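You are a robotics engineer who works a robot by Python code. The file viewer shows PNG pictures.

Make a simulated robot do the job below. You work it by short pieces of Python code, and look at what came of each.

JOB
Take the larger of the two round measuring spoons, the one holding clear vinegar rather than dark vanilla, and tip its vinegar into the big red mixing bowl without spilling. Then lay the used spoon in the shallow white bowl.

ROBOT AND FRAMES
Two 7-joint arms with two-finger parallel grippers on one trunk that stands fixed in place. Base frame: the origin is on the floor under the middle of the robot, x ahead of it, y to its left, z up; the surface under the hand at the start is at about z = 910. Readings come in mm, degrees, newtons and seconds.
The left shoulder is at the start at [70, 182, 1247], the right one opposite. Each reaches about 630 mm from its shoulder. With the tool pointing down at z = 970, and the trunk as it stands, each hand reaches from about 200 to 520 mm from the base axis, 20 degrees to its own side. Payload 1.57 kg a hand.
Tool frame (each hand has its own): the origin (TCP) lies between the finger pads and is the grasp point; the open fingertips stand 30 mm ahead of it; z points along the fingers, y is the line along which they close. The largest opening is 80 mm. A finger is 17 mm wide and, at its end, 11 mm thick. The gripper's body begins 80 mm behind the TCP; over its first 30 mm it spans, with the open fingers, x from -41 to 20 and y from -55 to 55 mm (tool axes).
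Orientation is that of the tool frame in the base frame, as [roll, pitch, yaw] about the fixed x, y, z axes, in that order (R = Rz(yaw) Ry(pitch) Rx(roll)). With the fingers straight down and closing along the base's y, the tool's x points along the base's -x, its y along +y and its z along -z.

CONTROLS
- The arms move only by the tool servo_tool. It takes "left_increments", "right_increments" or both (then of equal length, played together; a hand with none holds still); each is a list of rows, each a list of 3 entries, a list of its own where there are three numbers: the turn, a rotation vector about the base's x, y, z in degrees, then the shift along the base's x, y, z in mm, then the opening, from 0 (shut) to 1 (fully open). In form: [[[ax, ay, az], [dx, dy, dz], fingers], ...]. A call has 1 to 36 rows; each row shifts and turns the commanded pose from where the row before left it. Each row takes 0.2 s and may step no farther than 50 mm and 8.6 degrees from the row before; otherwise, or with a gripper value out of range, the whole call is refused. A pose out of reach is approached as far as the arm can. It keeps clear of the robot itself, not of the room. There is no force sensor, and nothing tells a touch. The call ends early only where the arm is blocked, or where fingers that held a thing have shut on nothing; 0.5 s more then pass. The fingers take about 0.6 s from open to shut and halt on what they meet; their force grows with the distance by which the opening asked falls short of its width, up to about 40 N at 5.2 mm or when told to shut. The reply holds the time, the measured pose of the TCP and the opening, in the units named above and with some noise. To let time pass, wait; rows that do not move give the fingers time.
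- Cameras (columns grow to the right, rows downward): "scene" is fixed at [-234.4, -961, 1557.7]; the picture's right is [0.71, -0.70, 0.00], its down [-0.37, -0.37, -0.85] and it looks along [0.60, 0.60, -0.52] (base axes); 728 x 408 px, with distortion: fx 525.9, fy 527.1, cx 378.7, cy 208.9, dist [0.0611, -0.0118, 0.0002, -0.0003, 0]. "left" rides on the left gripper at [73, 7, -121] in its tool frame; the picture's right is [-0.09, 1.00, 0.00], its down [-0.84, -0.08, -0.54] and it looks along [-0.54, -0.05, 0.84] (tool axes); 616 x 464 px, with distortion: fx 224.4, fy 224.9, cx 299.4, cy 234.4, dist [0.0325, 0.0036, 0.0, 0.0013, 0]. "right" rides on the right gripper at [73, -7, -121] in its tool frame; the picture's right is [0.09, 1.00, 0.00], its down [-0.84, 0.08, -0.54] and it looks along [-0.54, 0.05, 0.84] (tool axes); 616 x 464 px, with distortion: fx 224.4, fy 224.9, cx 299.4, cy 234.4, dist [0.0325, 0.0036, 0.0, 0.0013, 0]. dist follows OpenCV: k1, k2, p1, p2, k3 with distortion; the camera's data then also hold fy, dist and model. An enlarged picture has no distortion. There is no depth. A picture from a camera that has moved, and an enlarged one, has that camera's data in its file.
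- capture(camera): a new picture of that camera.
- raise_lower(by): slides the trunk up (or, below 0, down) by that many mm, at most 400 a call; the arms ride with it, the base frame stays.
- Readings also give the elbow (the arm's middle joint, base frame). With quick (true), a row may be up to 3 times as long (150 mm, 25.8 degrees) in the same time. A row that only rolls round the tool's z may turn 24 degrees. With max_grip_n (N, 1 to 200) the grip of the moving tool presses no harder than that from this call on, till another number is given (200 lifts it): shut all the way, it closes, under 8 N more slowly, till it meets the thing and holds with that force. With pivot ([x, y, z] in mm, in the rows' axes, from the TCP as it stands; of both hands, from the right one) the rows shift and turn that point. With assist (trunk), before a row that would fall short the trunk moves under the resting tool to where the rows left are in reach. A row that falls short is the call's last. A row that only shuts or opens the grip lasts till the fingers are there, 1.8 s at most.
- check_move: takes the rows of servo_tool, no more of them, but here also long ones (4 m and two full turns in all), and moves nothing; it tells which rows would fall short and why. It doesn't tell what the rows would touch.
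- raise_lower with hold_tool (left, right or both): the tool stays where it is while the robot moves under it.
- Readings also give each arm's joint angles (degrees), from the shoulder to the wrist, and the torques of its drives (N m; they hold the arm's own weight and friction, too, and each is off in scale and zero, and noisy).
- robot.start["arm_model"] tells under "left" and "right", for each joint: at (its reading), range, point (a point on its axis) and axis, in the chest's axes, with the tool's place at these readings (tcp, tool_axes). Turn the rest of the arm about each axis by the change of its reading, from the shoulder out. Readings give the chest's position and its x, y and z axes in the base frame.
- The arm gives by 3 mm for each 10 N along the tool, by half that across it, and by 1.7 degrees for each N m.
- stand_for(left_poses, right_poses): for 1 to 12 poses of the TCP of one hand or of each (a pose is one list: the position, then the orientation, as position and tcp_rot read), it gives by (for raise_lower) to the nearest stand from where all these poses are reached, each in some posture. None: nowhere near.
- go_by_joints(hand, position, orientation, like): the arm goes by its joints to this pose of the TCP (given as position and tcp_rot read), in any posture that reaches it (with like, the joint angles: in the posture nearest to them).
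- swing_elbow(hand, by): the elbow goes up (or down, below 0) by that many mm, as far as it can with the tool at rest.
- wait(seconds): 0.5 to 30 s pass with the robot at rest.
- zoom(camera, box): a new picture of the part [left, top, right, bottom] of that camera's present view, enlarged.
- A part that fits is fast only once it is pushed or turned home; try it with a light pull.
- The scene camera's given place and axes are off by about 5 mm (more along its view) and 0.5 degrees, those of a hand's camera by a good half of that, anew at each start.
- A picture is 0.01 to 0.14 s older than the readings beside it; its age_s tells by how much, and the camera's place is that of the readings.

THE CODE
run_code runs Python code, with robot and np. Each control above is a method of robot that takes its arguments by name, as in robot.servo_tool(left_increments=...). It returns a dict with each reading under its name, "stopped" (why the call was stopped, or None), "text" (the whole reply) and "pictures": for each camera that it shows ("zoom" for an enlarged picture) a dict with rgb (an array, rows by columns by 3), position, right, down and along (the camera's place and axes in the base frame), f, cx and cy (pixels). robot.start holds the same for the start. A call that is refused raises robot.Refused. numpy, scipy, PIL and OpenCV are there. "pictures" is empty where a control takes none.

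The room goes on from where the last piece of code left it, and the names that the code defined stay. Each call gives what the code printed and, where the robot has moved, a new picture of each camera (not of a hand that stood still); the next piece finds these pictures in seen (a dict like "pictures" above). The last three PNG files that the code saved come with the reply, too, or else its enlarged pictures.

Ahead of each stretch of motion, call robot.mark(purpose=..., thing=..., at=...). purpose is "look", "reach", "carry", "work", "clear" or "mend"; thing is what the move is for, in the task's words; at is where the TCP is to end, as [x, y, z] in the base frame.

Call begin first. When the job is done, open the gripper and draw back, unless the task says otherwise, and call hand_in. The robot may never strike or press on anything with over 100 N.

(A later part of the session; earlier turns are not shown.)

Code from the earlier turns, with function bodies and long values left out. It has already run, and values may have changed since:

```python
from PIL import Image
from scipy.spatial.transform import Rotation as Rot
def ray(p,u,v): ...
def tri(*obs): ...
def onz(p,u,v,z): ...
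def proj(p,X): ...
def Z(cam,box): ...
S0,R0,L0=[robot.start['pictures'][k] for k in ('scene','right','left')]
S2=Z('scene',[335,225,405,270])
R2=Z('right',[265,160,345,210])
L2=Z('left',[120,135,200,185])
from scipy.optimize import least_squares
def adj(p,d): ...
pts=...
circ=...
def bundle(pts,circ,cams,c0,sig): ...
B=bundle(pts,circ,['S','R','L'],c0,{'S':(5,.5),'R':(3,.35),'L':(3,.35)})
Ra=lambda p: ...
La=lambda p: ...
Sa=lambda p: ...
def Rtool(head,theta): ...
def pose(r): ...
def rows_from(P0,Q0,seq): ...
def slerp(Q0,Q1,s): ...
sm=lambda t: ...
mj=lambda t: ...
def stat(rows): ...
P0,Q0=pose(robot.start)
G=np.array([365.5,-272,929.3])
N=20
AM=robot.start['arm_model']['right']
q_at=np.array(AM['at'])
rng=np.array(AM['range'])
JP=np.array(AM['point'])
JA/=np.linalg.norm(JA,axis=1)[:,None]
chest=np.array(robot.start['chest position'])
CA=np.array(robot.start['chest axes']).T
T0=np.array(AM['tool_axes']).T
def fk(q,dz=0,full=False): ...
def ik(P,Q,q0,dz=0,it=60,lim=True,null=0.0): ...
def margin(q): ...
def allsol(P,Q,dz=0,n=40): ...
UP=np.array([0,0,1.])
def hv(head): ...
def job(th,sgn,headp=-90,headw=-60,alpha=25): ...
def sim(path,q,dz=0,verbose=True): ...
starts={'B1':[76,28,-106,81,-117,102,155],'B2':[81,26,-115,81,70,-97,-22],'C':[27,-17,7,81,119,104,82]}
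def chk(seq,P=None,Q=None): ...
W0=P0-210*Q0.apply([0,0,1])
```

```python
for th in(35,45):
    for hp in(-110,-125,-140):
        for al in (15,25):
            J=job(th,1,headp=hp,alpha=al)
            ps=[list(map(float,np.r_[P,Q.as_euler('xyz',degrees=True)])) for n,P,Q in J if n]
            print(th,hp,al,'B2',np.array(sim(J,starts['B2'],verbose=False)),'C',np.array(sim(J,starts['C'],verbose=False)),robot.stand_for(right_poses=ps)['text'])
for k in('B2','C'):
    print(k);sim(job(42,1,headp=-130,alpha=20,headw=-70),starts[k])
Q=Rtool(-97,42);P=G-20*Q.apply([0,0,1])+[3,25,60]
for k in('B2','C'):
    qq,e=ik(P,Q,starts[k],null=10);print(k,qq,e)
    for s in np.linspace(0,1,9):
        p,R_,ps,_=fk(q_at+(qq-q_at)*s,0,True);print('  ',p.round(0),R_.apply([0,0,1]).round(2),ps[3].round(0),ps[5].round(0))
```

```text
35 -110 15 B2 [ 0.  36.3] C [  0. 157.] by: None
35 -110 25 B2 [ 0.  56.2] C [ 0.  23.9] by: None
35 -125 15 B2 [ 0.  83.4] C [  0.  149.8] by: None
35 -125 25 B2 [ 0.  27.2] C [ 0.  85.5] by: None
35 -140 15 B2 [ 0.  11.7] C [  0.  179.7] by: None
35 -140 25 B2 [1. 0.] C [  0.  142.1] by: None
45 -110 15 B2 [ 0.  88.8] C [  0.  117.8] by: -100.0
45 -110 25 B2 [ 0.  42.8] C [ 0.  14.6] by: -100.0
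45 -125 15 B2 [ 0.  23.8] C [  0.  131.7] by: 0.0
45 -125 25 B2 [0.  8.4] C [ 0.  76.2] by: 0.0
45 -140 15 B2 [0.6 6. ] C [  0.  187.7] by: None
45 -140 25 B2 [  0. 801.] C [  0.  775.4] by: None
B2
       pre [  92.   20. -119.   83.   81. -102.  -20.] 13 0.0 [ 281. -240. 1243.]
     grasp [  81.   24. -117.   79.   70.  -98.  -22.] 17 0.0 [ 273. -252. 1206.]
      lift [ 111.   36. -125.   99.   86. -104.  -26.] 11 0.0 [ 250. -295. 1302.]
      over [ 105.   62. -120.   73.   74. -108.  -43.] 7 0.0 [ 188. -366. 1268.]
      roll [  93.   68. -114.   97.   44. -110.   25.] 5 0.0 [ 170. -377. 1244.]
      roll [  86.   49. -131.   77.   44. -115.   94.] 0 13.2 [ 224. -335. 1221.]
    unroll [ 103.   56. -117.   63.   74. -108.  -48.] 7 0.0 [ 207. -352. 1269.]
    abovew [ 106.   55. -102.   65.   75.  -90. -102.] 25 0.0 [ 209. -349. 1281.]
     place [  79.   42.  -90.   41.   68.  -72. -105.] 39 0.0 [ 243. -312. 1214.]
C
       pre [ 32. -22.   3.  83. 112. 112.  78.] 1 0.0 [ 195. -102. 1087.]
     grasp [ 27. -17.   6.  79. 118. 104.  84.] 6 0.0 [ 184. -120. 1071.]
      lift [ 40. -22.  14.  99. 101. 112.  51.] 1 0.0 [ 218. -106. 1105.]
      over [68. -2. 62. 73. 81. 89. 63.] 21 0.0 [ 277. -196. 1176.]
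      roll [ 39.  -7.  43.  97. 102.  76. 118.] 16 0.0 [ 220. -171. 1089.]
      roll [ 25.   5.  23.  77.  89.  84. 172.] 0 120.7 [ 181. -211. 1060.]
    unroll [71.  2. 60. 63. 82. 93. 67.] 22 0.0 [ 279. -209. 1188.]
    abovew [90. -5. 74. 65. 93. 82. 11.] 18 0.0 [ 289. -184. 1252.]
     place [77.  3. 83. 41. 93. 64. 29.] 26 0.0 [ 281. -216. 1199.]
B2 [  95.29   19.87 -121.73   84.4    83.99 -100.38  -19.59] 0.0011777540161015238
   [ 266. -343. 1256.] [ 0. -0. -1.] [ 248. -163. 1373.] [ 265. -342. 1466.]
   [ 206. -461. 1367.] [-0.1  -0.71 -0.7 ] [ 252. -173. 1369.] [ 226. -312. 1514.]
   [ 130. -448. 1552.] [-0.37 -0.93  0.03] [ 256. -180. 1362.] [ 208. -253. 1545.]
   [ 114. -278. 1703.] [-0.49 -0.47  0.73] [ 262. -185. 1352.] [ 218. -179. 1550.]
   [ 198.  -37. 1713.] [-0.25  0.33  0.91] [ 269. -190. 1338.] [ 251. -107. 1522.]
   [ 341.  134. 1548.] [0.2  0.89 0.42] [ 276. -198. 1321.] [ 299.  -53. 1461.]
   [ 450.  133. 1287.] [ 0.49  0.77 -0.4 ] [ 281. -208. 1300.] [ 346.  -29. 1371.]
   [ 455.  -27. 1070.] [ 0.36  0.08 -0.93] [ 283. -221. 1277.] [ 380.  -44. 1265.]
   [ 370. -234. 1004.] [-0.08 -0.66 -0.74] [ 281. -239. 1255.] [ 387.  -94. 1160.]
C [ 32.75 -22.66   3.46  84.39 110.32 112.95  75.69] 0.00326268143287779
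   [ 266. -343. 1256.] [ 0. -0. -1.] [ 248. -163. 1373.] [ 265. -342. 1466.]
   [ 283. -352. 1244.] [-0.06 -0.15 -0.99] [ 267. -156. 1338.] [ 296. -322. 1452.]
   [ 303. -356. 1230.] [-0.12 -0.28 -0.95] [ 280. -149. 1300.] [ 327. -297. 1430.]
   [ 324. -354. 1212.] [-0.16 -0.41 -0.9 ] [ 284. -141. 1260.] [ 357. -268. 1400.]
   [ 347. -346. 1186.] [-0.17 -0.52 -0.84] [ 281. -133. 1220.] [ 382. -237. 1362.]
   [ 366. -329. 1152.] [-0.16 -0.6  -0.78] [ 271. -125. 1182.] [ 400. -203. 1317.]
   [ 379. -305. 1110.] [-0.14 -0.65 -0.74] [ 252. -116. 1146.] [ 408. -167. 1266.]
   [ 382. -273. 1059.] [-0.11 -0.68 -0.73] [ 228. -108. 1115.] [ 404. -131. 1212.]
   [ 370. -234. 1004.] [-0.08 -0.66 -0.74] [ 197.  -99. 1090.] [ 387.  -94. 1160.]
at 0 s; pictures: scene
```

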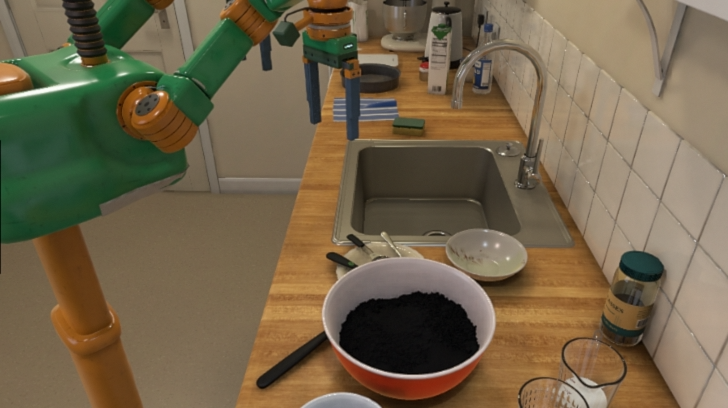

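```python
def keyposes(J):return [(P,Q,.5) for n,P,Q in J if n]
for th in(30,35,40,45):
    Q=Rtool(-97,th);P=G-20*Q.apply([0,0,1])
    app=[(P0+(P-P0)*s,slerp(Q0,Q,s),1) for s in np.linspace(0,1,11)[1:]]
    for hp,sg in((-100,-1),(-112,-1),(-105,1)):
        J=job(th,sg,headp=hp,alpha=25,headw=-50)
        print(th,hp,sg,np.array(sim(J,starts['C'],verbose=False)),chk(app+keyposes(J)[2:])[28:150])
sim(job(40,-1,headp=-105,alpha=25,headw=-55),starts['C'])
```

```text
30 -100 -1 [0.  1.1]  row 6, 7, 8, 9, 10, 11, 12 (row 6: the arm would meet the robot's body; short by 14.0 mm and 4.0 degrees; another posture
30 -112 -1 [0.  1.1]  row 6, 7, 8, 9, 10, 11, 12 (row 6: the arm would meet the robot's body; short by 14.0 mm and 4.0 degrees; another posture
30 -105 1 [ 0.  13.2]  row 6, 7, 8, 9, 10, 11, 12 (row 6: the arm would meet the robot's body; short by 14.0 mm and 4.0 degrees; another posture
35 -100 -1 [0.2 0. ]  row 6, 7, 8, 9, 10, 11, 12 (row 6: the arm would meet the robot's body; short by 31.0 mm and 8.0 degrees; another posture
35 -112 -1 [0.2 0. ]  row 6, 7, 8, 9, 10, 11, 12 (row 6: the arm would meet the robot's body; short by 31.0 mm and 8.0 degrees; another posture
35 -105 1 [0.  0.3]  row 6, 7, 8, 9, 10, 11, 12 (row 6: the arm would meet the robot's body; short by 31.0 mm and 8.0 degrees; another posture
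40 -100 -1 [0.9 0. ]  row 5, 6, 7, 8, 9, 10, 11, 12 (row 5: the arm would meet the robot's body; short by 12.0 mm and 3.0 degrees; another post
40 -112 -1 [0.9 0. ]  row 5, 6, 7, 8, 9, 10, 11, 12 (row 5: the arm would meet the robot's body; short by 12.0 mm and 3.0 degrees; another post
40 -105 1 [0.1 0. ]  row 5, 6, 7, 8, 9, 10, 11, 12 (row 5: the arm would meet the robot's body; short by 12.0 mm and 3.0 degrees; another post
45 -100 -1 [1.1 0. ]  row 5, 6, 7, 8, 9, 10, 11, 12 (row 5: the arm would meet the robot's body; short by 22.0 mm and 6.0 degrees; another post
45 -112 -1 [1.1 0. ]  row 5, 6, 7, 8, 9, 10, 11, 12 (row 5: the arm would meet the robot's body; short by 22.0 mm and 6.0 degrees; another post
45 -105 1 [1.1 0. ]  row 5, 6, 7, 8, 9, 10, 11, 12 (row 5: the arm would meet the robot's body; short by 22.0 mm and 6.0 degrees; another post
       pre [ 32. -22.   4.  85. 113. 112.  76.] 1 0.0 [ 196. -102. 1087.]
     grasp [ 27. -17.   7.  81. 119. 104.  82.] 6 0.0 [ 184. -120. 1071.]
      lift [ 42. -22.  16. 100. 101. 112.  50.] 1 0.0 [ 221. -106. 1108.]
      over [ 47. -11.  50. 118. 106.  93.  19.] 12 0.0 [ 239. -158. 1111.]
      roll [ 46. -11.  50. 100.  83.  91. -20.] 12 0.0 [ 235. -159. 1105.]
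      roll [ 28.  -8.  38.  95.  77.  88. -64.] 15 0.0 [ 188. -167. 1063.]
    unroll [ 53. -12.  51. 112. 102.  90.  22.] 11 0.0 [ 252. -154. 1129.]
    abovew [ 89.  -3.  73.  76. 102.  86. -16.] 20 0.0 [ 289. -190. 1248.]
     place [ 79.   0.  91.  60. 102.  63.  -6.] 23 0.0 [ 283. -205. 1204.]
at 0 s; pictures: scene
```

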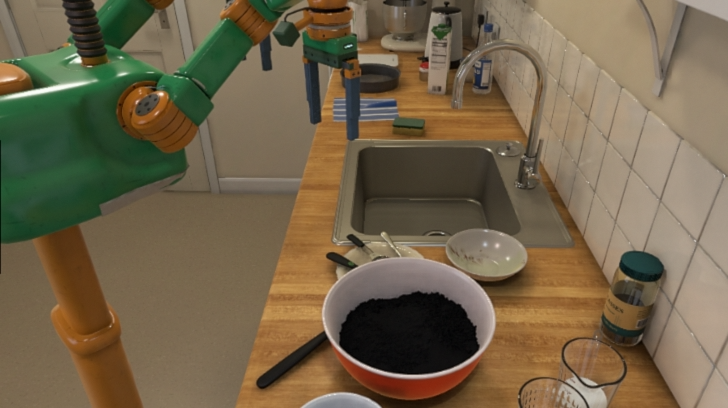

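```python
for th in(25,30,35,40,45):
    J=job(th,-1,headp=-90,alpha=25,headw=-50);K=keyposes(J)
    J2=job(th,-1,headp=-105,alpha=25,headw=-50);K2=keyposes(J2)
    for qv in([20,0,20,110,110,80,0],[30,10,0,100,110,90,60]):
        p,R_=fk(qv)
        pre=[(*fk(q_at+(np.array(qv)-q_at)*s),1) for s in(.33,.66,1)]
        print(th,qv,chk(pre+K2[1:])[:170])
for th in(25,35,45):
    Q=Rtool(-97,th);P=G-20*Q.apply([0,0,1])+[0,0,50]
    qq,e=ik(P,Q,starts['C'],null=10)
    print(th,qq,chk([(*fk(q_at+(qq-q_at)*s),1) for s in np.linspace(0,1,21)[1:]]))
```

```text
25 [20, 0, 20, 110, 110, 80, 0] right hand would fall short: row 4, 5, 6, 11 (row 4: the arm would meet the robot's body; short by 168.0 mm and 47.0 degrees; no clear posture reaches the last pose from 
25 [30, 10, 0, 100, 110, 90, 60] right hand would fall short: row 3, 5, 6, 11 (row 3: the arm would meet the robot's body; short by 74.0 mm and 32.0 degrees; no clear posture reaches the last pose from h
30 [20, 0, 20, 110, 110, 80, 0] right hand would fall short: row 4, 5, 6 (row 4: joint 2, 3 at its end (1 is at the shoulder); short by 171.0 mm and 45.0 degrees; another posture of the arm reaches the 
30 [30, 10, 0, 100, 110, 90, 60] right hand would fall short: row 3, 5, 6 (row 3: the arm would meet the robot's body; short by 74.0 mm and 32.0 degrees; another posture of the arm reaches the last pose;
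35 [20, 0, 20, 110, 110, 80, 0] right hand would fall short: row 4, 5, 6 (row 4: joint 2, 3 at its end (1 is at the shoulder); short by 183.0 mm and 45.0 degrees; another posture of the arm reaches the 
35 [30, 10, 0, 100, 110, 90, 60] right hand would fall short: row 3, 5, 6 (row 3: the arm would meet the robot's body; short by 74.0 mm and 32.0 degrees; another posture of the arm reaches the last pose;
40 [20, 0, 20, 110, 110, 80, 0] right hand would fall short: row 4, 5, 6 (row 4: joint 2, 3 at its end (1 is at the shoulder); short by 193.0 mm and 45.0 degrees; another posture of the arm reaches the 
40 [30, 10, 0, 100, 110, 90, 60] right hand would fall short: row 3, 5, 6 (row 3: the arm would meet the robot's body; short by 74.0 mm and 32.0 degrees; another posture of the arm reaches the last pose;
45 [20, 0, 20, 110, 110, 80, 0] right hand would fall short: row 4, 5, 6 (row 4: joint 2, 3 at its end (1 is at the shoulder); short by 199.0 mm and 45.0 degrees; another posture of the arm reaches the 
45 [30, 10, 0, 100, 110, 90, 60] right hand would fall short: row 3, 5 (row 3: the arm would meet the robot's body; short by 74.0 mm and 32.0 degrees; another posture of the arm reaches the last pose; wi
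25 [ 37.07 -22.08  21.22  96.22 118.66 111.31  59.22] right hand would fall short: row 16, 17, 18, 19, 20 (row 16: the arm would meet the robot's body; short by 15.0 mm and 4.0 degrees; another posture of the arm reaches the last pose; with assist the robot looks for a place from whi
35 [ 32.71 -20.91  11.75  91.61 114.95 110.29  67.5 ] right hand would fall short: row 14, 18, 20 (row 14: the arm would meet the robot's body; short by 18.0 mm and 5.0 degrees; another posture of the arm reaches the last pose; with assist the robot looks for a place from which the r
45 [ 30.21 -20.06   4.8   84.6  110.11 109.16  75.61] right hand would fall short: row 13, 17, 20 (row 13: the arm would meet the robot's body; short by 7.0 mm and 2.0 degrees; another posture of the arm reaches the last pose; with assist the robot looks for a place from which the ro
at 0 s; pictures: scene
```

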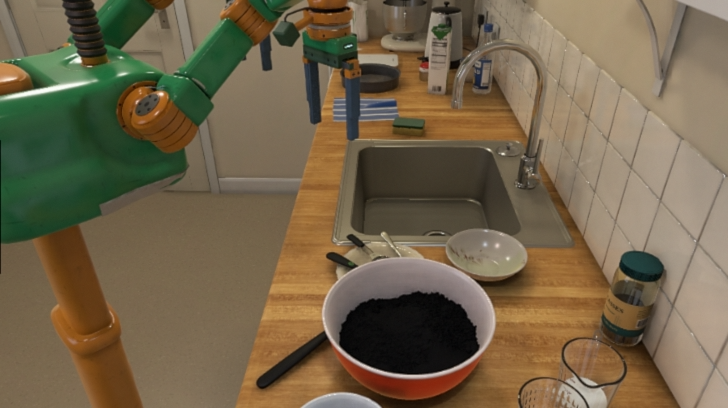

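```python
FL=Rot.from_euler('z',180,degrees=True)
def job2(th,sgn,headp,alpha,flip=False,headw=-40,rollw=0,tilt=105,C=(228,-562),mid=(320,-490)):
    F=FL if flip else Rot.identity()
    Qg=Rtool(-97,th)*F;Pg=G-20*Qg.apply([0,0,1]);C0=G+102*hv(-97);ct=Qg.inv().apply(C0-Pg)
    keys=[('pre',C0+[3,20,50],Qg),('grasp',C0,Qg),('lift',C0+[0,-45,115],Rtool(-97+(headp+97)*.15,th)*F)]
    keys.append(('mid',np.r_[mid,1058.],Rtool(-97+(headp+97)*.55,th)*F))
    Qp=Rtool(headp,th)*F;C=np.r_[C,1050.];keys.append(('over',C,Qp))
    a=np.radians(alpha);ax=hv(headp)*np.cos(a)-UP*np.sin(a)
    phi=np.arccos(np.clip((np.cos(np.radians(tilt))-np.sin(a)**2)/np.cos(a)**2,-1,1))
    for f in(.5,1,.5):keys.append(('roll',C-[0,0,35*f],Rot.from_rotvec(ax*sgn*phi*f)*Qp))
    keys.append(('unroll',C+[40,0,10],Qp))
    Qw=Rtool(headw,th-19);Qw=Rot.from_rotvec(Qw.apply([np.cos(np.radians(th)),0,np.sin(np.radians(th))])*np.radians(rollw))*Qw*F;Cw=np.array([504,-514,930.])
    keys+= [('abovew',Cw+[-20,0,110],Qw),('place',Cw,Qw)]
    out=[]
    for (n0,c0_,q0_),(n1,c1,q1) in zip(keys[:-1],keys[1:]):
        for s in np.linspace(0,1,6)[(1 if out else 0):]:
            Q=slerp(q0_,q1,s);out.append((n1 if s==1 else (n0 if s==0 else ''),c0_+(c1-c0_)*s-Q.apply(ct),Q))
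    return out
for th in(35,45):
  for flip in(False,True):
    for sg in(1,-1):
        for hp in(-50,-35,-20):
            q=np.array(starts['B1'],float);q[6]-=180*flip
            print(th,flip,sg,hp,[np.array(sim(job2(th,sg,hp,al,flip),q,verbose=False)) for al in(15,30)])
for flip in(False,True):
    Q=Rtool(-97,40)*(FL if flip else Rot.identity());P=G-20*Q.apply([0,0,1])+[3,25,60]
    q=np.array(starts['B1'],float);q[6]-=180*flip
    qq,e=ik(P,Q,q,null=10);print(flip,qq,e)
    for s in np.linspace(0,1,9):
        p,R_,ps,_=fk(q_at+(qq-q_at)*s,0,True);print('  ',p.round(0),R_.apply([0,0,1]).round(2),ps[3].round(0),ps[5].round(0))
```

```text
35 False 1 -50 [array([ 0. , 58.1]), array([  0. , 162.7])]
35 False 1 -35 [array([ 0., 42.]), array([ 0., 42.])]
35 False 1 -20 [array([ 0., 57.]), array([ 0., 28.])]
35 False -1 -50 [array([  0. , 155.5]), array([  0. , 108.1])]
35 False -1 -35 [array([  0. , 138.9]), array([  0. , 357.3])]
35 False -1 -20 [array([ 0. , 75.8]), array([ 0. , 75.8])]
35 True 1 -50 [array([  0. , 152.9]), array([ 0. , 56.3])]
35 True 1 -35 [array([ 0., 45.]), array([ 0. , 76.4])]
35 True 1 -20 [array([  0. , 159.8]), array([  0. , 132.8])]
35 True -1 -50 [array([  0. , 107.8]), array([ 0. , 87.9])]
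35 True -1 -35 [array([  0. , 139.9]), array([  0., 587.])]
35 True -1 -20 [array([  0. , 572.3]), array([  0. , 300.9])]
45 False 1 -50 [array([ 0. , 71.9]), array([  0., 186.])]
45 False 1 -35 [array([ 0. , 75.8]), array([ 0. , 75.8])]
45 False 1 -20 [array([   0. , 1044.8]), array([ 0. , 96.4])]
45 False -1 -50 [array([ 0. , 87.3]), array([  0. , 148.5])]
45 False -1 -35 [array([  0. , 315.1]), array([  0. , 182.8])]
45 False -1 -20 [array([ 0. , 96.4]), array([ 0. , 96.4])]
45 True 1 -50 [array([ 0., 72.]), array([  0. , 159.9])]
45 True 1 -35 [array([ 0. , 75.7]), array([ 0. , 75.7])]
45 True 1 -20 [array([   0. , 1000.2]), array([ 0. , 83.3])]
45 True -1 -50 [array([ 0. , 87.6]), array([  0. , 379.4])]
45 True -1 -35 [array([  0. , 411.4]), array([  0. , 282.9])]
45 True -1 -20 [array([  0., 356.]), array([  0. , 289.9])]
False [  94.99   22.3  -119.48   86.01  -97.07  100.46  159.96] 2.007712453259331e-06
   [ 266. -343. 1256.] [ 0. -0. -1.] [ 248. -163. 1373.] [ 265. -342. 1466.]
   [ 155. -361. 1320.] [-0.33 -0.22 -0.92] [ 252. -174. 1369.] [ 225. -314. 1513.]
   [  72. -296. 1387.] [-0.64 -0.18 -0.74] [ 256. -182. 1362.] [ 207. -258. 1544.]
   [  51. -175. 1420.] [-0.78  0.05 -0.62] [ 262. -189. 1352.] [ 216. -186. 1549.]
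   [  99.  -53. 1391.] [-0.72  0.3  -0.63] [ 269. -195. 1338.] [ 249. -116. 1523.]
   [ 190.   16. 1302.] [-0.51  0.37 -0.77] [ 275. -204. 1320.] [ 297.  -63. 1464.]
   [ 284.   -0. 1179.] [-0.3   0.18 -0.94] [ 280. -215. 1299.] [ 346.  -39. 1376.]
   [ 347.  -96. 1068.] [-0.16 -0.21 -0.97] [ 282. -229. 1277.] [ 380.  -52. 1271.]
   [ 370. -234. 1005.] [-0.08 -0.64 -0.77] [ 279. -247. 1255.] [ 387. -100. 1165.]
True [  96.31   21.6  -121.58   86.02  -95.53   98.96  -19.88] 0.0010555850936215566
   [ 266. -343. 1256.] [ 0. -0. -1.] [ 248. -163. 1373.] [ 265. -342. 1466.]
   [ 155. -361. 1322.] [-0.33 -0.23 -0.92] [ 251. -174. 1370.] [ 224. -313. 1514.]
   [  71. -296. 1389.] [-0.64 -0.19 -0.74] [ 256. -181. 1363.] [ 205. -255. 1545.]
   [  48. -174. 1421.] [-0.79  0.04 -0.62] [ 261. -187. 1354.] [ 214. -182. 1551.]
   [  95.  -51. 1392.] [-0.72  0.28 -0.63] [ 268. -194. 1340.] [ 247. -110. 1524.]
   [ 186.   19. 1301.] [-0.52  0.36 -0.77] [ 275. -202. 1323.] [ 295.  -57. 1463.]
   [ 280.    3. 1178.] [-0.3   0.18 -0.94] [ 280. -213. 1302.] [ 344.  -35. 1375.]
   [ 345.  -94. 1068.] [-0.16 -0.21 -0.96] [ 282. -227. 1281.] [ 379.  -49. 1270.]
   [ 370. -234. 1005.] [-0.08 -0.64 -0.77] [ 279. -245. 1259.] [ 387. -100. 1166.]
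at 0 s; pictures: none, as the robot has not moved
```

```python
for th in(5,10,15,20):
    Q=Rtool(-97,th);P=G-20*Q.apply([0,0,1])+[0,10,50]
    app=[(P0+(P-P0)*s,slerp(Q0,Q,s),1) for s in np.linspace(0,1,6)[1:]]
    for hp,sg,al in((-45,-1,0),(-60,-1,0),(-75,-1,0),(-60,-1,15),(-110,1,0),(-130,1,0)):
        J=job2(th,sg,hp,al,headw=-90,rollw=35 if th>12 else 40,mid=(280,-490))
        print(th,hp,sg,al,chk(app+keyposes(J)[1:])[:200])
print([(i+5,n) for i,n in enumerate([n for n,_,_ in J if n])])
sim(job2(12,-1,-60,0,headw=-90,rollw=36,mid=(280,-490)),[100,-15,130,100,100,80,10])
```

```text
5 -45 -1 0 every row is in reach
5 -60 -1 0 right hand would fall short: row 11 (row 11: the arm is stretched; short by 6.0 mm and 7.0 degrees; another posture of the arm reaches the last pose; with assist the robot looks for a place from which
5 -75 -1 0 right hand would fall short: row 11, 12 (row 11: the arm is stretched; short by 21.0 mm and 31.0 degrees; another posture of the arm reaches the last pose; with assist the robot looks for a place from
5 -60 -1 15 every row is in reach
5 -110 1 0 every row is in reach
5 -130 1 0 right hand would fall short: row 13, 14, 15 (row 13: joint 3, 5 at its end (1 is at the shoulder); short by 13.0 mm and 11.0 degrees; another posture of the arm reaches the last pose; with assist the 
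10 -45 -1 0 right hand would fall short: row 11 (row 11: the arm would meet the robot's body; short by 19.0 mm and 28.0 degrees; another posture of the arm reaches the last pose; with assist the robot looks for a
10 -60 -1 0 every row is in reach
10 -75 -1 0 right hand would fall short: row 11, 12 (row 11: the arm is stretched; short by 18.0 mm and 25.0 degrees; another posture of the arm reaches the last pose; with assist the robot looks for a place from
10 -60 -1 15 every row is in reach
10 -110 1 0 right hand would fall short: row 10 (row 10: joint 1 at its end (1 is at the shoulder); short by 16.0 mm and 28.0 degrees; another posture of the arm reaches the last pose; with assist the robot looks
10 -130 1 0 every row is in reach
15 -45 -1 0 right hand would fall short: row 4, 5, 6, 11 (row 4: the arm would meet the robot's body; short by 12.0 mm and 3.0 degrees; another posture of the arm reaches the last pose; with assist the robot look
15 -60 -1 0 right hand would fall short: row 4, 5, 6 (row 4: the arm would meet the robot's body; short by 12.0 mm and 3.0 degrees; another posture of the arm reaches the last pose; with assist the robot looks fo
15 -75 -1 0 right hand would fall short: row 4, 5, 6, 11, 12 (row 4: the arm would meet the robot's body; short by 12.0 mm and 3.0 degrees; another posture of the arm reaches the last pose; with assist the robot 
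15 -60 -1 15 right hand would fall short: row 4, 5, 6, 11 (row 4: the arm would meet the robot's body; short by 12.0 mm and 3.0 degrees; another posture of the arm reaches the last pose; with assist the robot look
15 -110 1 0 right hand would fall short: row 4, 5, 6 (row 4: the arm would meet the robot's body; short by 12.0 mm and 3.0 degrees; another posture of the arm reaches the last pose; with assist the robot looks fo
15 -130 1 0 right hand would fall short: row 4, 5, 6 (row 4: the arm would meet the robot's body; short by 12.0 mm and 3.0 degrees; another posture of the arm reaches the last pose; with assist the robot looks fo
20 -45 -1 0 right hand would fall short: row 4, 5, 6, 7 (row 4: the arm would meet the robot's body; short by 47.0 mm and 13.0 degrees; another posture of the arm reaches the last pose; with assist the robot look
20 -60 -1 0 right hand would fall short: row 4, 5, 6, 7 (row 4: the arm would meet the robot's body; short by 47.0 mm and 13.0 degrees; another posture of the arm reaches the last pose; with assist the robot look
20 -75 -1 0 right hand would fall short: row 4, 5, 6, 7, 11, 12 (row 4: the arm would meet the robot's body; short by 47.0 mm and 13.0 degrees; another posture of the arm reaches the last pose; with assist the ro
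20 -60 -1 15 right hand would fall short: row 4, 5, 6, 7 (row 4: the arm would meet the robot's body; short by 47.0 mm and 13.0 degrees; another posture of the arm reaches the last pose; with assist the robot look
20 -110 1 0 right hand would fall short: row 4, 5, 6, 7 (row 4: the arm would meet the robot's body; short by 47.0 mm and 13.0 degrees; another posture of the arm reaches the last pose; with assist the robot look
20 -130 1 0 right hand would fall short: row 4, 5, 6, 7 (row 4: the arm would meet the robot's body; short by 47.0 mm and 13.0 degrees; another posture of the arm reaches the last pose; with assist the robot look
[(5, 'pre'), (6, 'grasp'), (7, 'lift'), (8, 'mid'), (9, 'over'), (10, 'roll'), (11, 'roll'), (12, 'roll'), (13, 'unroll'), (14, 'abovew'), (15, 'place')]
       pre [119. -23. 145.  98.  50.  42.  57.] 0 15.8 [ 259. -109. 1331.]
     grasp [106. -23. 140.  94.  62.  38.  48.] 0 4.2 [ 273. -110. 1287.]
      lift [125. -21. 131. 101.  51.  51.  36.] 2 0.0 [ 250. -120. 1356.]
       mid [131.  -9. 116. 122.  65.  45. -21.] 14 0.0 [ 240. -169. 1385.]
      over [125.  17.  97. 115.  77.  58. -70.] 29 0.0 [ 237. -268. 1360.]
      roll [ 76. -16.  95. 103.  57.  53. -15.] 7 0.0 [ 279. -144. 1194.]
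      roll [ 42.  14.  84.  12.  28. 109.  35.] 6 0.0 [ 211. -256. 1096.]
      roll [ 74. -16.  92. 103.  61.  55. -17.] 7 0.0 [ 276. -143. 1186.]
    unroll [114.  11.  94. 109.  81.  68. -60.] 34 0.0 [ 262. -247. 1331.]
    abovew [105.  12. 108.  66. 103.  73.  18.] 35 0.0 [ 273. -248. 1296.]
     place [ 82.  18. 110.  46. 120.  64.  21.] 37 0.0 [ 268. -268. 1211.]
at 0 s; pictures: scene
```

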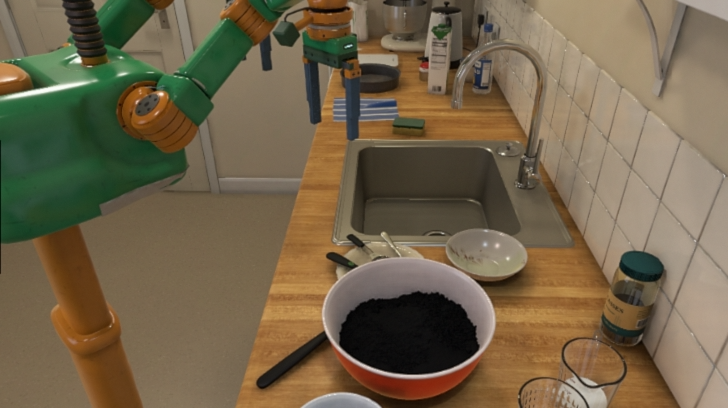

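```python
print('counter edge',[onz(Sa(S0),u,v,907).round(0) for u,v in[(240,400),(280,255),(310,150)]],'spatula end',onz(Sa(S0),262,383,915).round(0))
TH=5
def Rspoon(head,pitch=0,roll=0):
    # spoon frame: x from grip to cup, z = cup opening
    return Rot.from_euler('ZYX',[head,pitch,roll],degrees=True)
Qg=Rtool(-97,TH);S2T=Rspoon(-97).inv()*Qg
C0=B['cup'][:3].copy();G=C0-99*hv(-97);G[2]=929.3;Pg=G-20*Qg.apply([0,0,1]);ct=Qg.inv().apply(C0-Pg);print(G,Pg,ct)
def tp(C,head,pitch=0,roll=0,o=0):
    Q=Rspoon(head,pitch,roll)*S2T;return np.array(C,float)-Q.apply(ct),Q,o
def box(x,y,z,n=7):return np.array(np.meshgrid(np.linspace(*x,n),np.linspace(*y,n),np.linspace(*z,n))).reshape(3,-1).T
HAND={'tips':box((-9,9),(-23,23),(-20,30)),'fing':box((-14,14),(-38,38),(-80,-20)),'body':box((-41,20),(-55,55),(-110,-80)),'cam':box((20,98),(-32,25),(-150,-100)),'wrist':box((-50,50),(-55,55),(-260,-110))}
def clear_bowl(P,Q,b):
    out={}
    for k,p in HAND.items():
        X=Q.apply(p)+P;r=np.linalg.norm(X[:,:2]-b[:2],axis=1)-b[3];dz=X[:,2]-b[2]
        out[k]=int(np.hypot(r,np.maximum(dz,0)).min())
    out['zmin']=int(min((Q.apply(p)+P)[:,2].min() for p in HAND.values()))
    return out
Ppre=Pg+[0,0,45]
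app=[(P0+(Ppre-P0)*s,slerp(Q0,Qg,s),1) for s in np.linspace(0,1,6)[1:]]
for hp in(-105,-115,-125):
  for pit in(20,35):
    Cp=np.array([212,-548,1065.])
    seq=app+[(Pg,Qg,.5),tp(C0+[-5,-12,70],-99),tp(C0+[-45,-65,130],-103),tp(Cp,hp)]
    for f in(.2,.4,.6,.8,1):seq.append(tp(Cp,hp,pit*f,112*f))
    cl=clear_bowl(*seq[-1][:2],B['red']);tl=np.degrees(np.arccos(Rspoon(hp,pit,112).apply(UP)[2]))
    seq+=[tp(Cp+[30,0,20],hp,pit*.8,80),tp([370,-535,1085],-105,15,45),tp([480,-520,1020],-97,19,40),tp([500,-514,931],-97,19,40)]
    print(hp,pit,round(tl),cl,clear_bowl(*seq[-1][:2],B['red']),chk(seq)[:160])
```

```text
counter edge [array([ -12., -441.,  907.]), array([ 239., -186.,  907.]), array([600., 174., 907.])] spatula end [  25. -444.  915.]
[ 365.1  -275.29  929.3 ] [ 365.31 -273.56  949.22] [98.67  0.   28.11]
-105 20 111 {'tips': 46, 'fing': 21, 'body': 22, 'cam': 0, 'wrist': 25, 'zmin': 942} {'tips': 156, 'fing': 110, 'body': 81, 'cam': 40, 'wrist': 46, 'zmin': 939} right hand would fall short: row 14 (row 14: joint 1, 6 at its end (1 is at the shoulder); short by 1.0 mm and 13.0 degrees; another posture of the arm reaches 
-105 35 108 {'tips': 72, 'fing': 49, 'body': 40, 'cam': 5, 'wrist': 36, 'zmin': 978} {'tips': 156, 'fing': 110, 'body': 81, 'cam': 40, 'wrist': 46, 'zmin': 939} right hand would fall short: row 14 (row 14: joint 1, 6 at its end (1 is at the shoulder); short by 3.0 mm and 12.0 degrees; another posture of the arm reaches 
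-115 20 111 {'tips': 46, 'fing': 21, 'body': 22, 'cam': 0, 'wrist': 25, 'zmin': 942} {'tips': 156, 'fing': 110, 'body': 81, 'cam': 40, 'wrist': 46, 'zmin': 939} right hand would fall short: row 14 (row 14: joint 1, 6 at its end (1 is at the shoulder); short by 1.0 mm and 10.0 degrees; another posture of the arm reaches 
-115 35 108 {'tips': 72, 'fing': 49, 'body': 39, 'cam': 7, 'wrist': 37, 'zmin': 978} {'tips': 156, 'fing': 110, 'body': 81, 'cam': 40, 'wrist': 46, 'zmin': 939} right hand would fall short: row 14 (row 14: joint 1, 6 at its end (1 is at the shoulder); short by 2.0 mm and 9.0 degrees; another posture of the arm reaches t
-125 20 111 {'tips': 46, 'fing': 21, 'body': 21, 'cam': 1, 'wrist': 25, 'zmin': 942} {'tips': 156, 'fing': 110, 'body': 81, 'cam': 40, 'wrist': 46, 'zmin': 939} right hand would fall short: row 14 (row 14: joint 1, 6 at its end (1 is at the shoulder); short by 1.0 mm and 9.0 degrees; another posture of the arm reaches t
-125 35 108 {'tips': 72, 'fing': 49, 'body': 39, 'cam': 7, 'wrist': 36, 'zmin': 978} {'tips': 156, 'fing': 110, 'body': 81, 'cam': 40, 'wrist': 46, 'zmin': 939} right hand would fall short: row 14 (row 14: joint 1, 6 at its end (1 is at the shoulder); short by 2.0 mm and 10.0 degrees; another posture of the arm reaches
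at 0 s; pictures: scene
```

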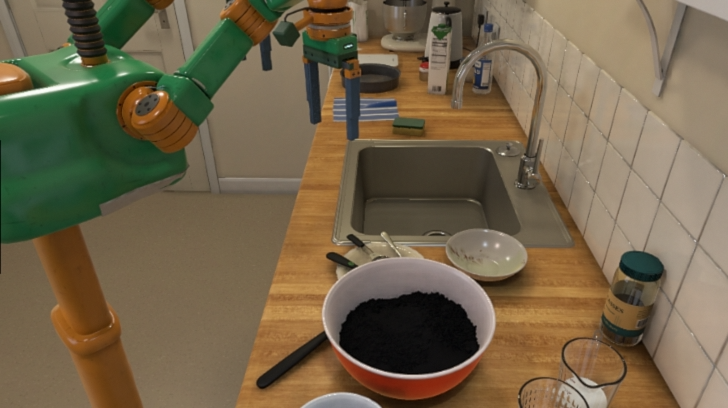

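```python
S5=Z('scene',[220,0,440,150])
from PIL import ImageDraw
im=Image.fromarray(S5['rgb']);d=ImageDraw.Draw(im)
for p,c in[((73,-7,-121),'red'),((0,0,0),'yellow'),((0,45,30),'yellow'),((0,-45,30),'yellow'),((100,-7,-121),'cyan'),((73,-7,-150),'cyan'),((73,-7,-100),'cyan')]:
    u,v=proj(Sa(S5),P0+Q0.apply(p))[0];d.ellipse([u-3,v-3,u+3,v+3],outline=c,width=2)
im.save('hand.png')
for sg,hps in((-1,(-20,-35,-50)),(1,(-115,-135))):
 for hp in hps:
  for pit in(20,40):
    side=hv(hp-90*sg)
    Cp=np.r_[B['red'][:2],1062.]+35*side
    seq=app+[(Pg,Qg,.5),tp(C0+[-5,-12,70],-97),tp(C0+[-45,-65,130],-97+(hp+97)*.3),tp(Cp,hp)]
    for f in(.2,.4,.6,.8,.9,1):seq.append(tp(Cp,hp,pit*f,sg*108*f))
    cl=clear_bowl(*seq[-1][:2],B['red']);tl=np.degrees(np.arccos(Rspoon(hp,pit,108).apply(UP)[2]))
    print(sg,hp,pit,round(tl),cl,chk(seq)[:130])
```

```text
-1 -20 20 107 {'tips': 45, 'fing': 23, 'body': 30, 'cam': 21, 'wrist': 41, 'zmin': 955} every row is in reach
-1 -20 40 104 {'tips': 79, 'fing': 60, 'body': 52, 'cam': 27, 'wrist': 52, 'zmin': 1002} right hand would fall short: row 13 (row 13: joint 2 at its end (1 is at the shoulder); short by 5.0 mm and 14.0 degrees; another 
-1 -35 20 107 {'tips': 45, 'fing': 23, 'body': 30, 'cam': 21, 'wrist': 41, 'zmin': 955} every row is in reach
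-1 -35 40 104 {'tips': 79, 'fing': 60, 'body': 52, 'cam': 27, 'wrist': 52, 'zmin': 1002} every row is in reach
-1 -50 20 107 {'tips': 45, 'fing': 23, 'body': 30, 'cam': 21, 'wrist': 41, 'zmin': 955} every row is in reach
-1 -50 40 104 {'tips': 79, 'fing': 60, 'body': 52, 'cam': 27, 'wrist': 52, 'zmin': 1002} every row is in reach
1 -115 20 107 {'tips': 45, 'fing': 23, 'body': 30, 'cam': 23, 'wrist': 41, 'zmin': 955} right hand would fall short: row 15 (row 15: joint 1, 6 at its end (1 is at the shoulder); short by 0.0 mm and 13.0 degrees; anoth
1 -115 40 104 {'tips': 79, 'fing': 60, 'body': 52, 'cam': 28, 'wrist': 52, 'zmin': 1002} right hand would fall short: row 15 (row 15: joint 1, 6 at its end (1 is at the shoulder); short by 4.0 mm and 12.0 degrees; anoth
1 -135 20 107 {'tips': 45, 'fing': 23, 'body': 30, 'cam': 23, 'wrist': 41, 'zmin': 955} right hand would fall short: row 12, 13, 14, 15 (row 12: joint 4 at its end (1 is at the shoulder); short by 3.0 mm and 10.0 degre
1 -135 40 104 {'tips': 79, 'fing': 60, 'body': 52, 'cam': 28, 'wrist': 52, 'zmin': 1002} right hand would fall short: row 13, 14, 15 (row 13: joint 4 at its end (1 is at the shoulder); short by 8.0 mm and 23.0 degrees;
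at 0 s; pictures: scene, hand.png
```

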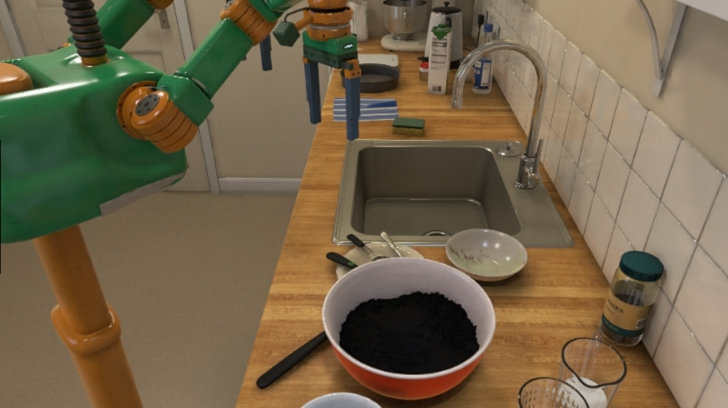

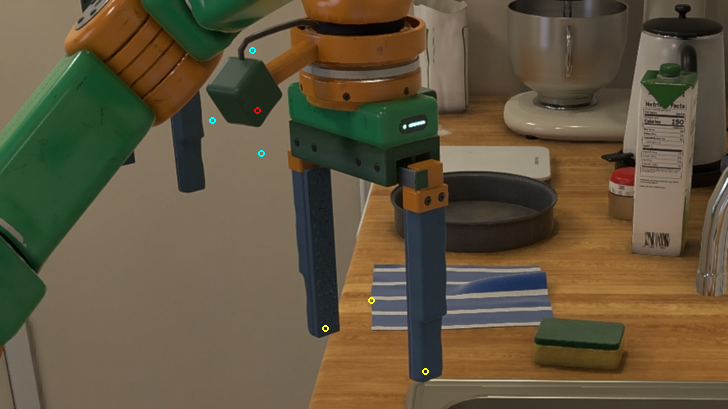

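```python
N=16
seq=[(P0+(Ppre-P0)*np.array([sm(1.12*i/N),sm(1.12*i/N),sm(i/N)]),slerp(Q0,Qg,sm(i/N)),1-0.5*sm(i/N)) for i in range(1,N+1)]
rows=rows_from(P0,Q0,seq);stat(rows)
t=chk(seq+[(Pg,Qg,.5)]);print(t)
if t.startswith('every'):
    robot.mark(purpose='reach',thing='larger measuring spoon with vinegar',at=[float(a) for a in Pg])
    r=robot.servo_tool(right_increments=rows);print(r['text'])
    Pc,Qc=Ppre.copy(),Qg
    print(Pc,Qc.as_euler('xyz',degrees=True))
```

```text
16 max turn 7.7 max shift 27.3
every row is in reach
clock: 5.1
left_position: [329.3, -31.7, 1280.9]
left_tcp_rot: [179.9, -0.1, -179.9]
left_opening: 80.2
left_joint angles: [134.3, -13.1, -91.7, 37.4, -52.1, 115.4, -121.1]
left_joint torques: [4.8, 2.25, 1.37, -1.39, 0.03, 0.04, 0.0]
left_elbow: [218.9, 110.9, 1391.2]
right_position: [362.8, -272.5, 993.0]
right_tcp_rot: [179.9, -4.9, -96.8]
right_opening: 39.3
right_joint angles: [121.7, -12.4, 148.0, 99.9, 49.0, 38.7, 46.5]
right_joint torques: [6.37, -0.62, -1.51, -1.33, 0.0, -0.06, -0.01]
right_elbow: [262.8, -148.7, 1345.0]
right joints allow a turn about the tool's z of: [130.0, -210.0]
trunk travel left (down, up): [-885.0, 55.0]
chest position: [2.7, -1.7, 1247.6]
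chest axes: [[1.0, 0.0, -0.0028], [0.0, 1.0, 0.0012], [0.0028, -0.0012, 1.0]]
[ 365.31 -273.56  994.22] [-180.   -5.  -97.]
at 5 s; pictures: scene, right
```

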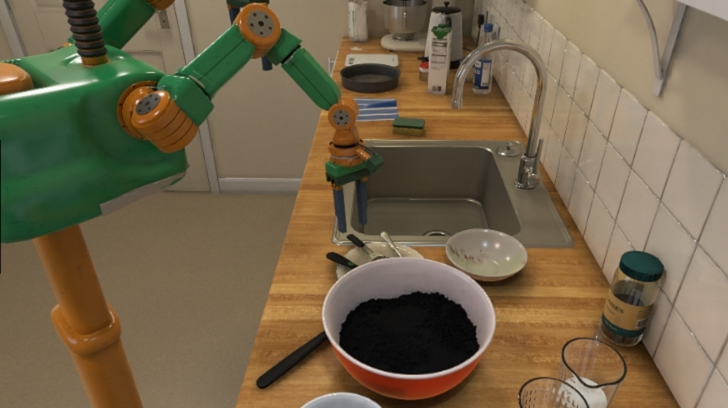

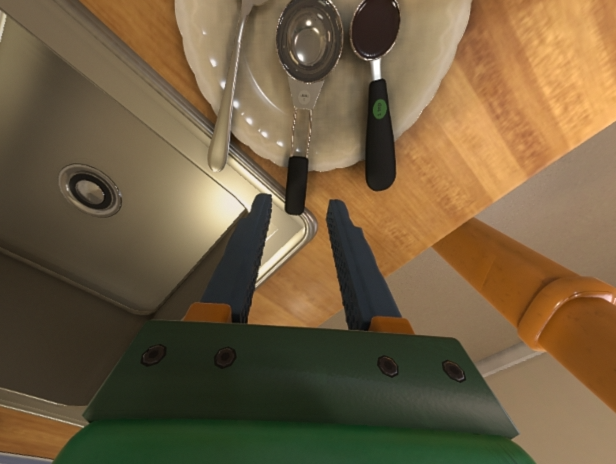

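```python
rpre=r
Rb0=seen['right']
Rb1=Z('right',[240,140,360,230]);Rb2=Z('right',[250,0,410,130]);Sb=Z('scene',[310,195,440,270])
print({a:b for a,b in Rb1.items() if a!='rgb'})
for k in('tab','green','wireA_tab','wireB_tab'):print(k,proj(Rb2,B[k]))
for k in('wireA_grip','wireB_grip'):print(k,proj(Rb1,B[k]))
Pm,Qm=pose(r)
for y in(-19.65,19.65,-30.65,30.65):print(y,proj(Rb1,Pm+Qm.apply([8.5,y,30])),proj(Rb1,Pm+Qm.apply([-8.5,y,30])),proj(Sa(Sb),Pm+Qm.apply([8.5,y,30])))
```

```text
{'position': array([ 362.8, -335.9, 1120.1]), 'right': array([-1.  ,  0.03,  0.01]), 'down': array([0.03, 0.88, 0.47]), 'along': array([ 0.  ,  0.47, -0.88]), 'f': 1155.0, 'cx': 305.1, 'cy': 483.2, 'age_s': 0.027}
tab [[216.68 346.82]]
green [[485.06 393.78]]
wireA_tab [[241.11 390.69]]
wireB_tab [[185.42 387.68]]
wireA_grip [[343.1   92.08]]
wireB_grip [[268.83  85.82]]
-19.65 [[173.04 280.63]] [[169.54 387.75]] [[294.55 161.24]]
19.65 [[450.87 304.42]] [[432.67 409.04]] [[209.16 196.55]]
-30.65 [[ 94.04 273.86]] [[ 94.78 381.7 ]] [[317.88 151.59]]
30.65 [[527.42 310.97]] [[505.24 414.91]] [[184.67 206.68]]
at 5 s; pictures: 127_zoom.png, 128_zoom.png, 129_zoom.png
```

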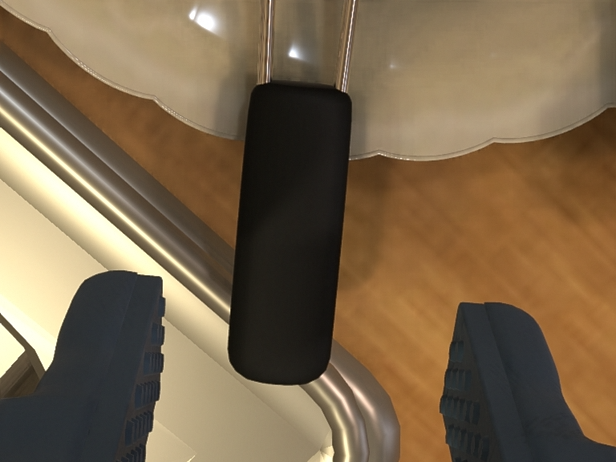

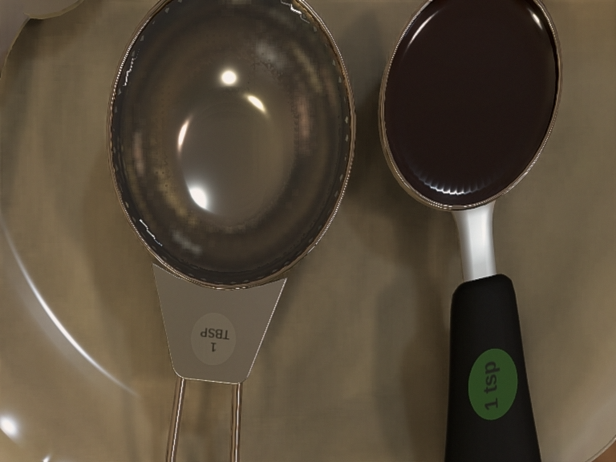

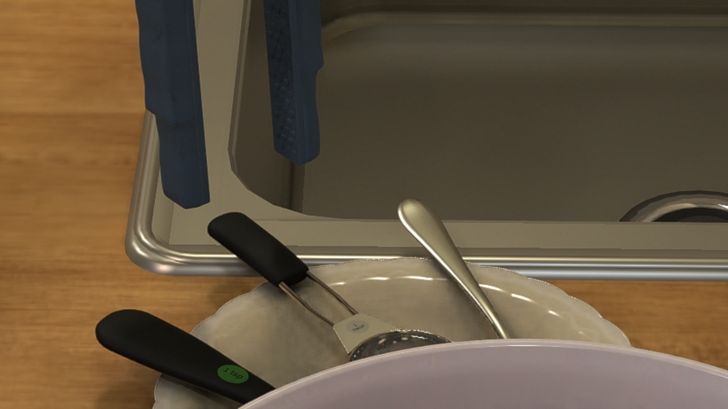

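```python
def adjc(p,d):
    M=np.stack([p['right'],p['down'],p['along']],1)
    return adj(p,np.r_[M@d[:3],M@d[3:]])
pts2={k:list(v) for k,v in pts.items()}
for k,o in {'tab':(Rb2,213.5,338),'green':(Rb2,492.5,384),'wireA_tab':(Rb2,237,383),'wireB_tab':(Rb2,181,379),'wireA_grip':(Rb1,341,91),'wireB_grip':(Rb1,264,85)}.items():pts2[k].append(('Rb',)+o)
circ2={k:list(v) for k,v in circ.items()}
circ2['cup']+=[('Rb',Rb2,109,135),('Rb',Rb2,356,130),('Rb',Rb2,225,289),('Rb',Rb2,160,2),('Rb',Rb2,309,2)]
circ2['plate']+=[('Rb',Rb1,420,160),('Rb',Rb1,100,78),('Rb',Rb1,200,128),('Rb',Rb1,560,130)]
known=[('Rb',Rb1,161,277,[8.5,-21,30]),('Rb',Rb1,460,303,[8.5,21,30]),('S',Sb,209,203,[8.5,21,30]),('S',Sb,298,164,[8.5,-21,30])]
pn=list(pts2);cn=list(circ2)
def camf(x,c,p):
    if c=='S':return adj(p,x[0:6])
    if c=='L':return adj(p,x[6:12])
    if c=='R':return adj(adjc(p,x[12:18]),x[18:24])
    return adj(adjc(p,x[12:18]),x[24:30])
sg_=np.repeat([5,.5,3.5,.4,3,.3,1.2,.2,.5,.12],3)
def res(x):
    r=list(x[:30]/sg_);i=30
    for k in pn:
        X=x[i:i+3];i+=3
        for c,p,u,v in pts2[k]:
            o,d=ray(camf(x,c,p),u,v);r+=list(np.cross(X-o,d)/(1.0 if 'grip' in k else 0.35))
    for k in cn:
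        C=x[i:i+4];i+=4
        for c,p,u,v in circ2[k]:
            X=onz(camf(x,c,p),u,v,C[2]);r.append((np.linalg.norm(X[:2]-C[:2])-C[3])/1.0)
    for c,p,u,v,t in known:
        o,d=ray(camf(x,c,p),u,v);r+=list(np.cross(Pm+Qm.apply(t)-o,d)/0.8)
    return np.array(r)
s=least_squares(res,np.concatenate([np.zeros(30)]+[B[k] for k in pn+cn]),loss='soft_l1');XB=s.x
cov=np.sqrt(np.diag(np.linalg.inv(s.jac.T@s.jac)))
print(XB[:30].reshape(5,6),s.cost);B2={};i=30
for k in pn+cn:
    n=3 if k in pn else 4;B2[k]=XB[i:i+n];print(k,XB[i:i+n],cov[i:i+n]);i+=n
zg=(B2['wireA_grip'][2]+B2['wireB_grip'][2])/2
RB=camf(XB,'Rb',Rb1)
for a,b in[((249,110),(351,115)),((238,220),(343,228)),((229,340),(332,348))]:
    A_,B_=onz(RB,*a,zg),onz(RB,*b,zg);print('mid',(A_+B_)/2,'w',np.linalg.norm(A_-B_))
print('end',onz(RB,278,384,zg),onz(camf(XB,'R',R2),560,279,zg),onz(camf(XB,'L',L2),581,252,zg))
print(tri((RB,278,384),(camf(XB,'L',L2),581,252),(camf(XB,'R',R2),560,279)))
print('grip centre',tri((RB,291,235),(camf(XB,'L',L2),483,250),(camf(XB,'R',R2),471,263),(camf(XB,'S',S2),233,142)))
```

```text
[[ 2.03  1.88  2.65  0.18 -0.05  0.31]
 [-0.21  0.24  1.69 -0.76 -0.09  0.13]
 [ 0.51 -0.67  4.1  -0.06 -0.09  0.19]
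 [-0.69 -0.17 -0.16 -0.02  0.05 -0.06]
 [-0.03  0.13 -0.05  0.03  0.01 -0.01]] 26.92629946299354
tab [ 356.62 -344.39  932.04] [0.64 0.72 1.04]
green [ 303.88 -335.06  933.7 ] [0.65 0.72 1.  ]
wireA_tab [ 351.96 -336.84  930.85] [0.65 0.7  1.04]
wireB_tab [ 362.9  -337.72  931.35] [0.64 0.71 1.06]
wireA_grip [ 355.64 -304.3   931.13] [0.82 0.85 1.41]
wireB_grip [ 367.4  -305.59  931.23] [0.97 0.98 1.77]
stain [ 263.84 -398.66  924.45] [0.82 0.93 1.48]
bowlspot [ 534.31 -477.02  920.4 ] [1.37 1.22 1.64]
bowlcentre [ 502.47 -507.7   912.49] [1.38 1.27 1.67]
bowlspot2 [ 530.51 -574.05  947.1 ] [1.75 1.7  2.08]
red [ 217.78 -563.39 1018.72  128.65] [1.35 1.37 1.29 0.63]
white [ 502.47 -509.26  952.4    78.59] [1.42 1.28 1.62 0.46]
plate [ 344.67 -382.52  923.84   90.8 ] [0.86 0.86 1.3  0.55]
cup [ 353.02 -373.06  931.83   21.22] [0.78 0.87 1.19 0.32]
mid [ 362.   -301.14  931.18] w 15.818867622687941
mid [ 364.11 -283.72  931.18] w 17.055212871002972
mid [ 366.57 -263.1   931.18] w 17.598352299474982
end [ 367.32 -255.74  931.18] [ 366.88 -256.39  931.18] [ 367.21 -255.2   931.18]
(array([ 367.4, -255.7,  930.3]), [0.4, 0.1, 0.4])
grip centre (array([ 364.5, -281.3,  931.1]), [0.7, 0.3, 0.3, 0.4])
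at 5 s; pictures: none, as the robot has not moved
```

```python
C0=B2['cup'][:3].copy();G=np.array([365.1,-274.8,930.8]);Qg=Rtool(-96.9,TH);Pg=G-19.5*Qg.apply([0,0,1])
N=7
seq=[(Pm+(Pg-Pm)*np.array([sm(1.6*i/N),sm(1.6*i/N),sm(i/N)]),slerp(Qm,Qg,sm(i/N)),0.5-0.125*sm(i/N)) for i in range(1,N+1)]
rows=rows_from(Pm,Qm,seq);stat(rows)
t=chk(seq,Pm,Qm);print(t)
if t.startswith('every'):
    robot.mark(purpose='reach',thing='larger measuring spoon with vinegar',at=[float(a) for a in Pg])
    r=robot.servo_tool(right_increments=rows)
    def show(r):print({k:v for k,v in r.items() if k.startswith('right') or k in('clock','stopped','chest position')})
    show(r);print(Pg)
    Rc1=Z('right',[240,130,360,220]);Sc=Z('scene',[310,205,440,280])
```

```text
7 max turn 0.0 max shift 9.1
every row is in reach
{'stopped': None, 'clock': 7.0, 'right_position': [364.6, -275.0, 951.6], 'right_tcp_rot': [-179.9, -4.8, -96.8], 'right_opening': 29.1, 'right_joint angles': [112.5, -11.4, 148.1, 96.1, 57.3, 34.9, 41.6], 'right_joint torques': [6.54, -0.45, -1.78, -0.98, -0.04, -0.07, 0.05], 'right_elbow': [275.3, -150.9, 1310.3], "right joints allow a turn about the tool's z of": [140.0, -210.0], 'chest position': [2.7, -1.8, 1247.6]}
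[ 365.3  -273.11  950.23]
at 7 s; pictures: scene, right, 132_zoom.png, 133_zoom.png
```

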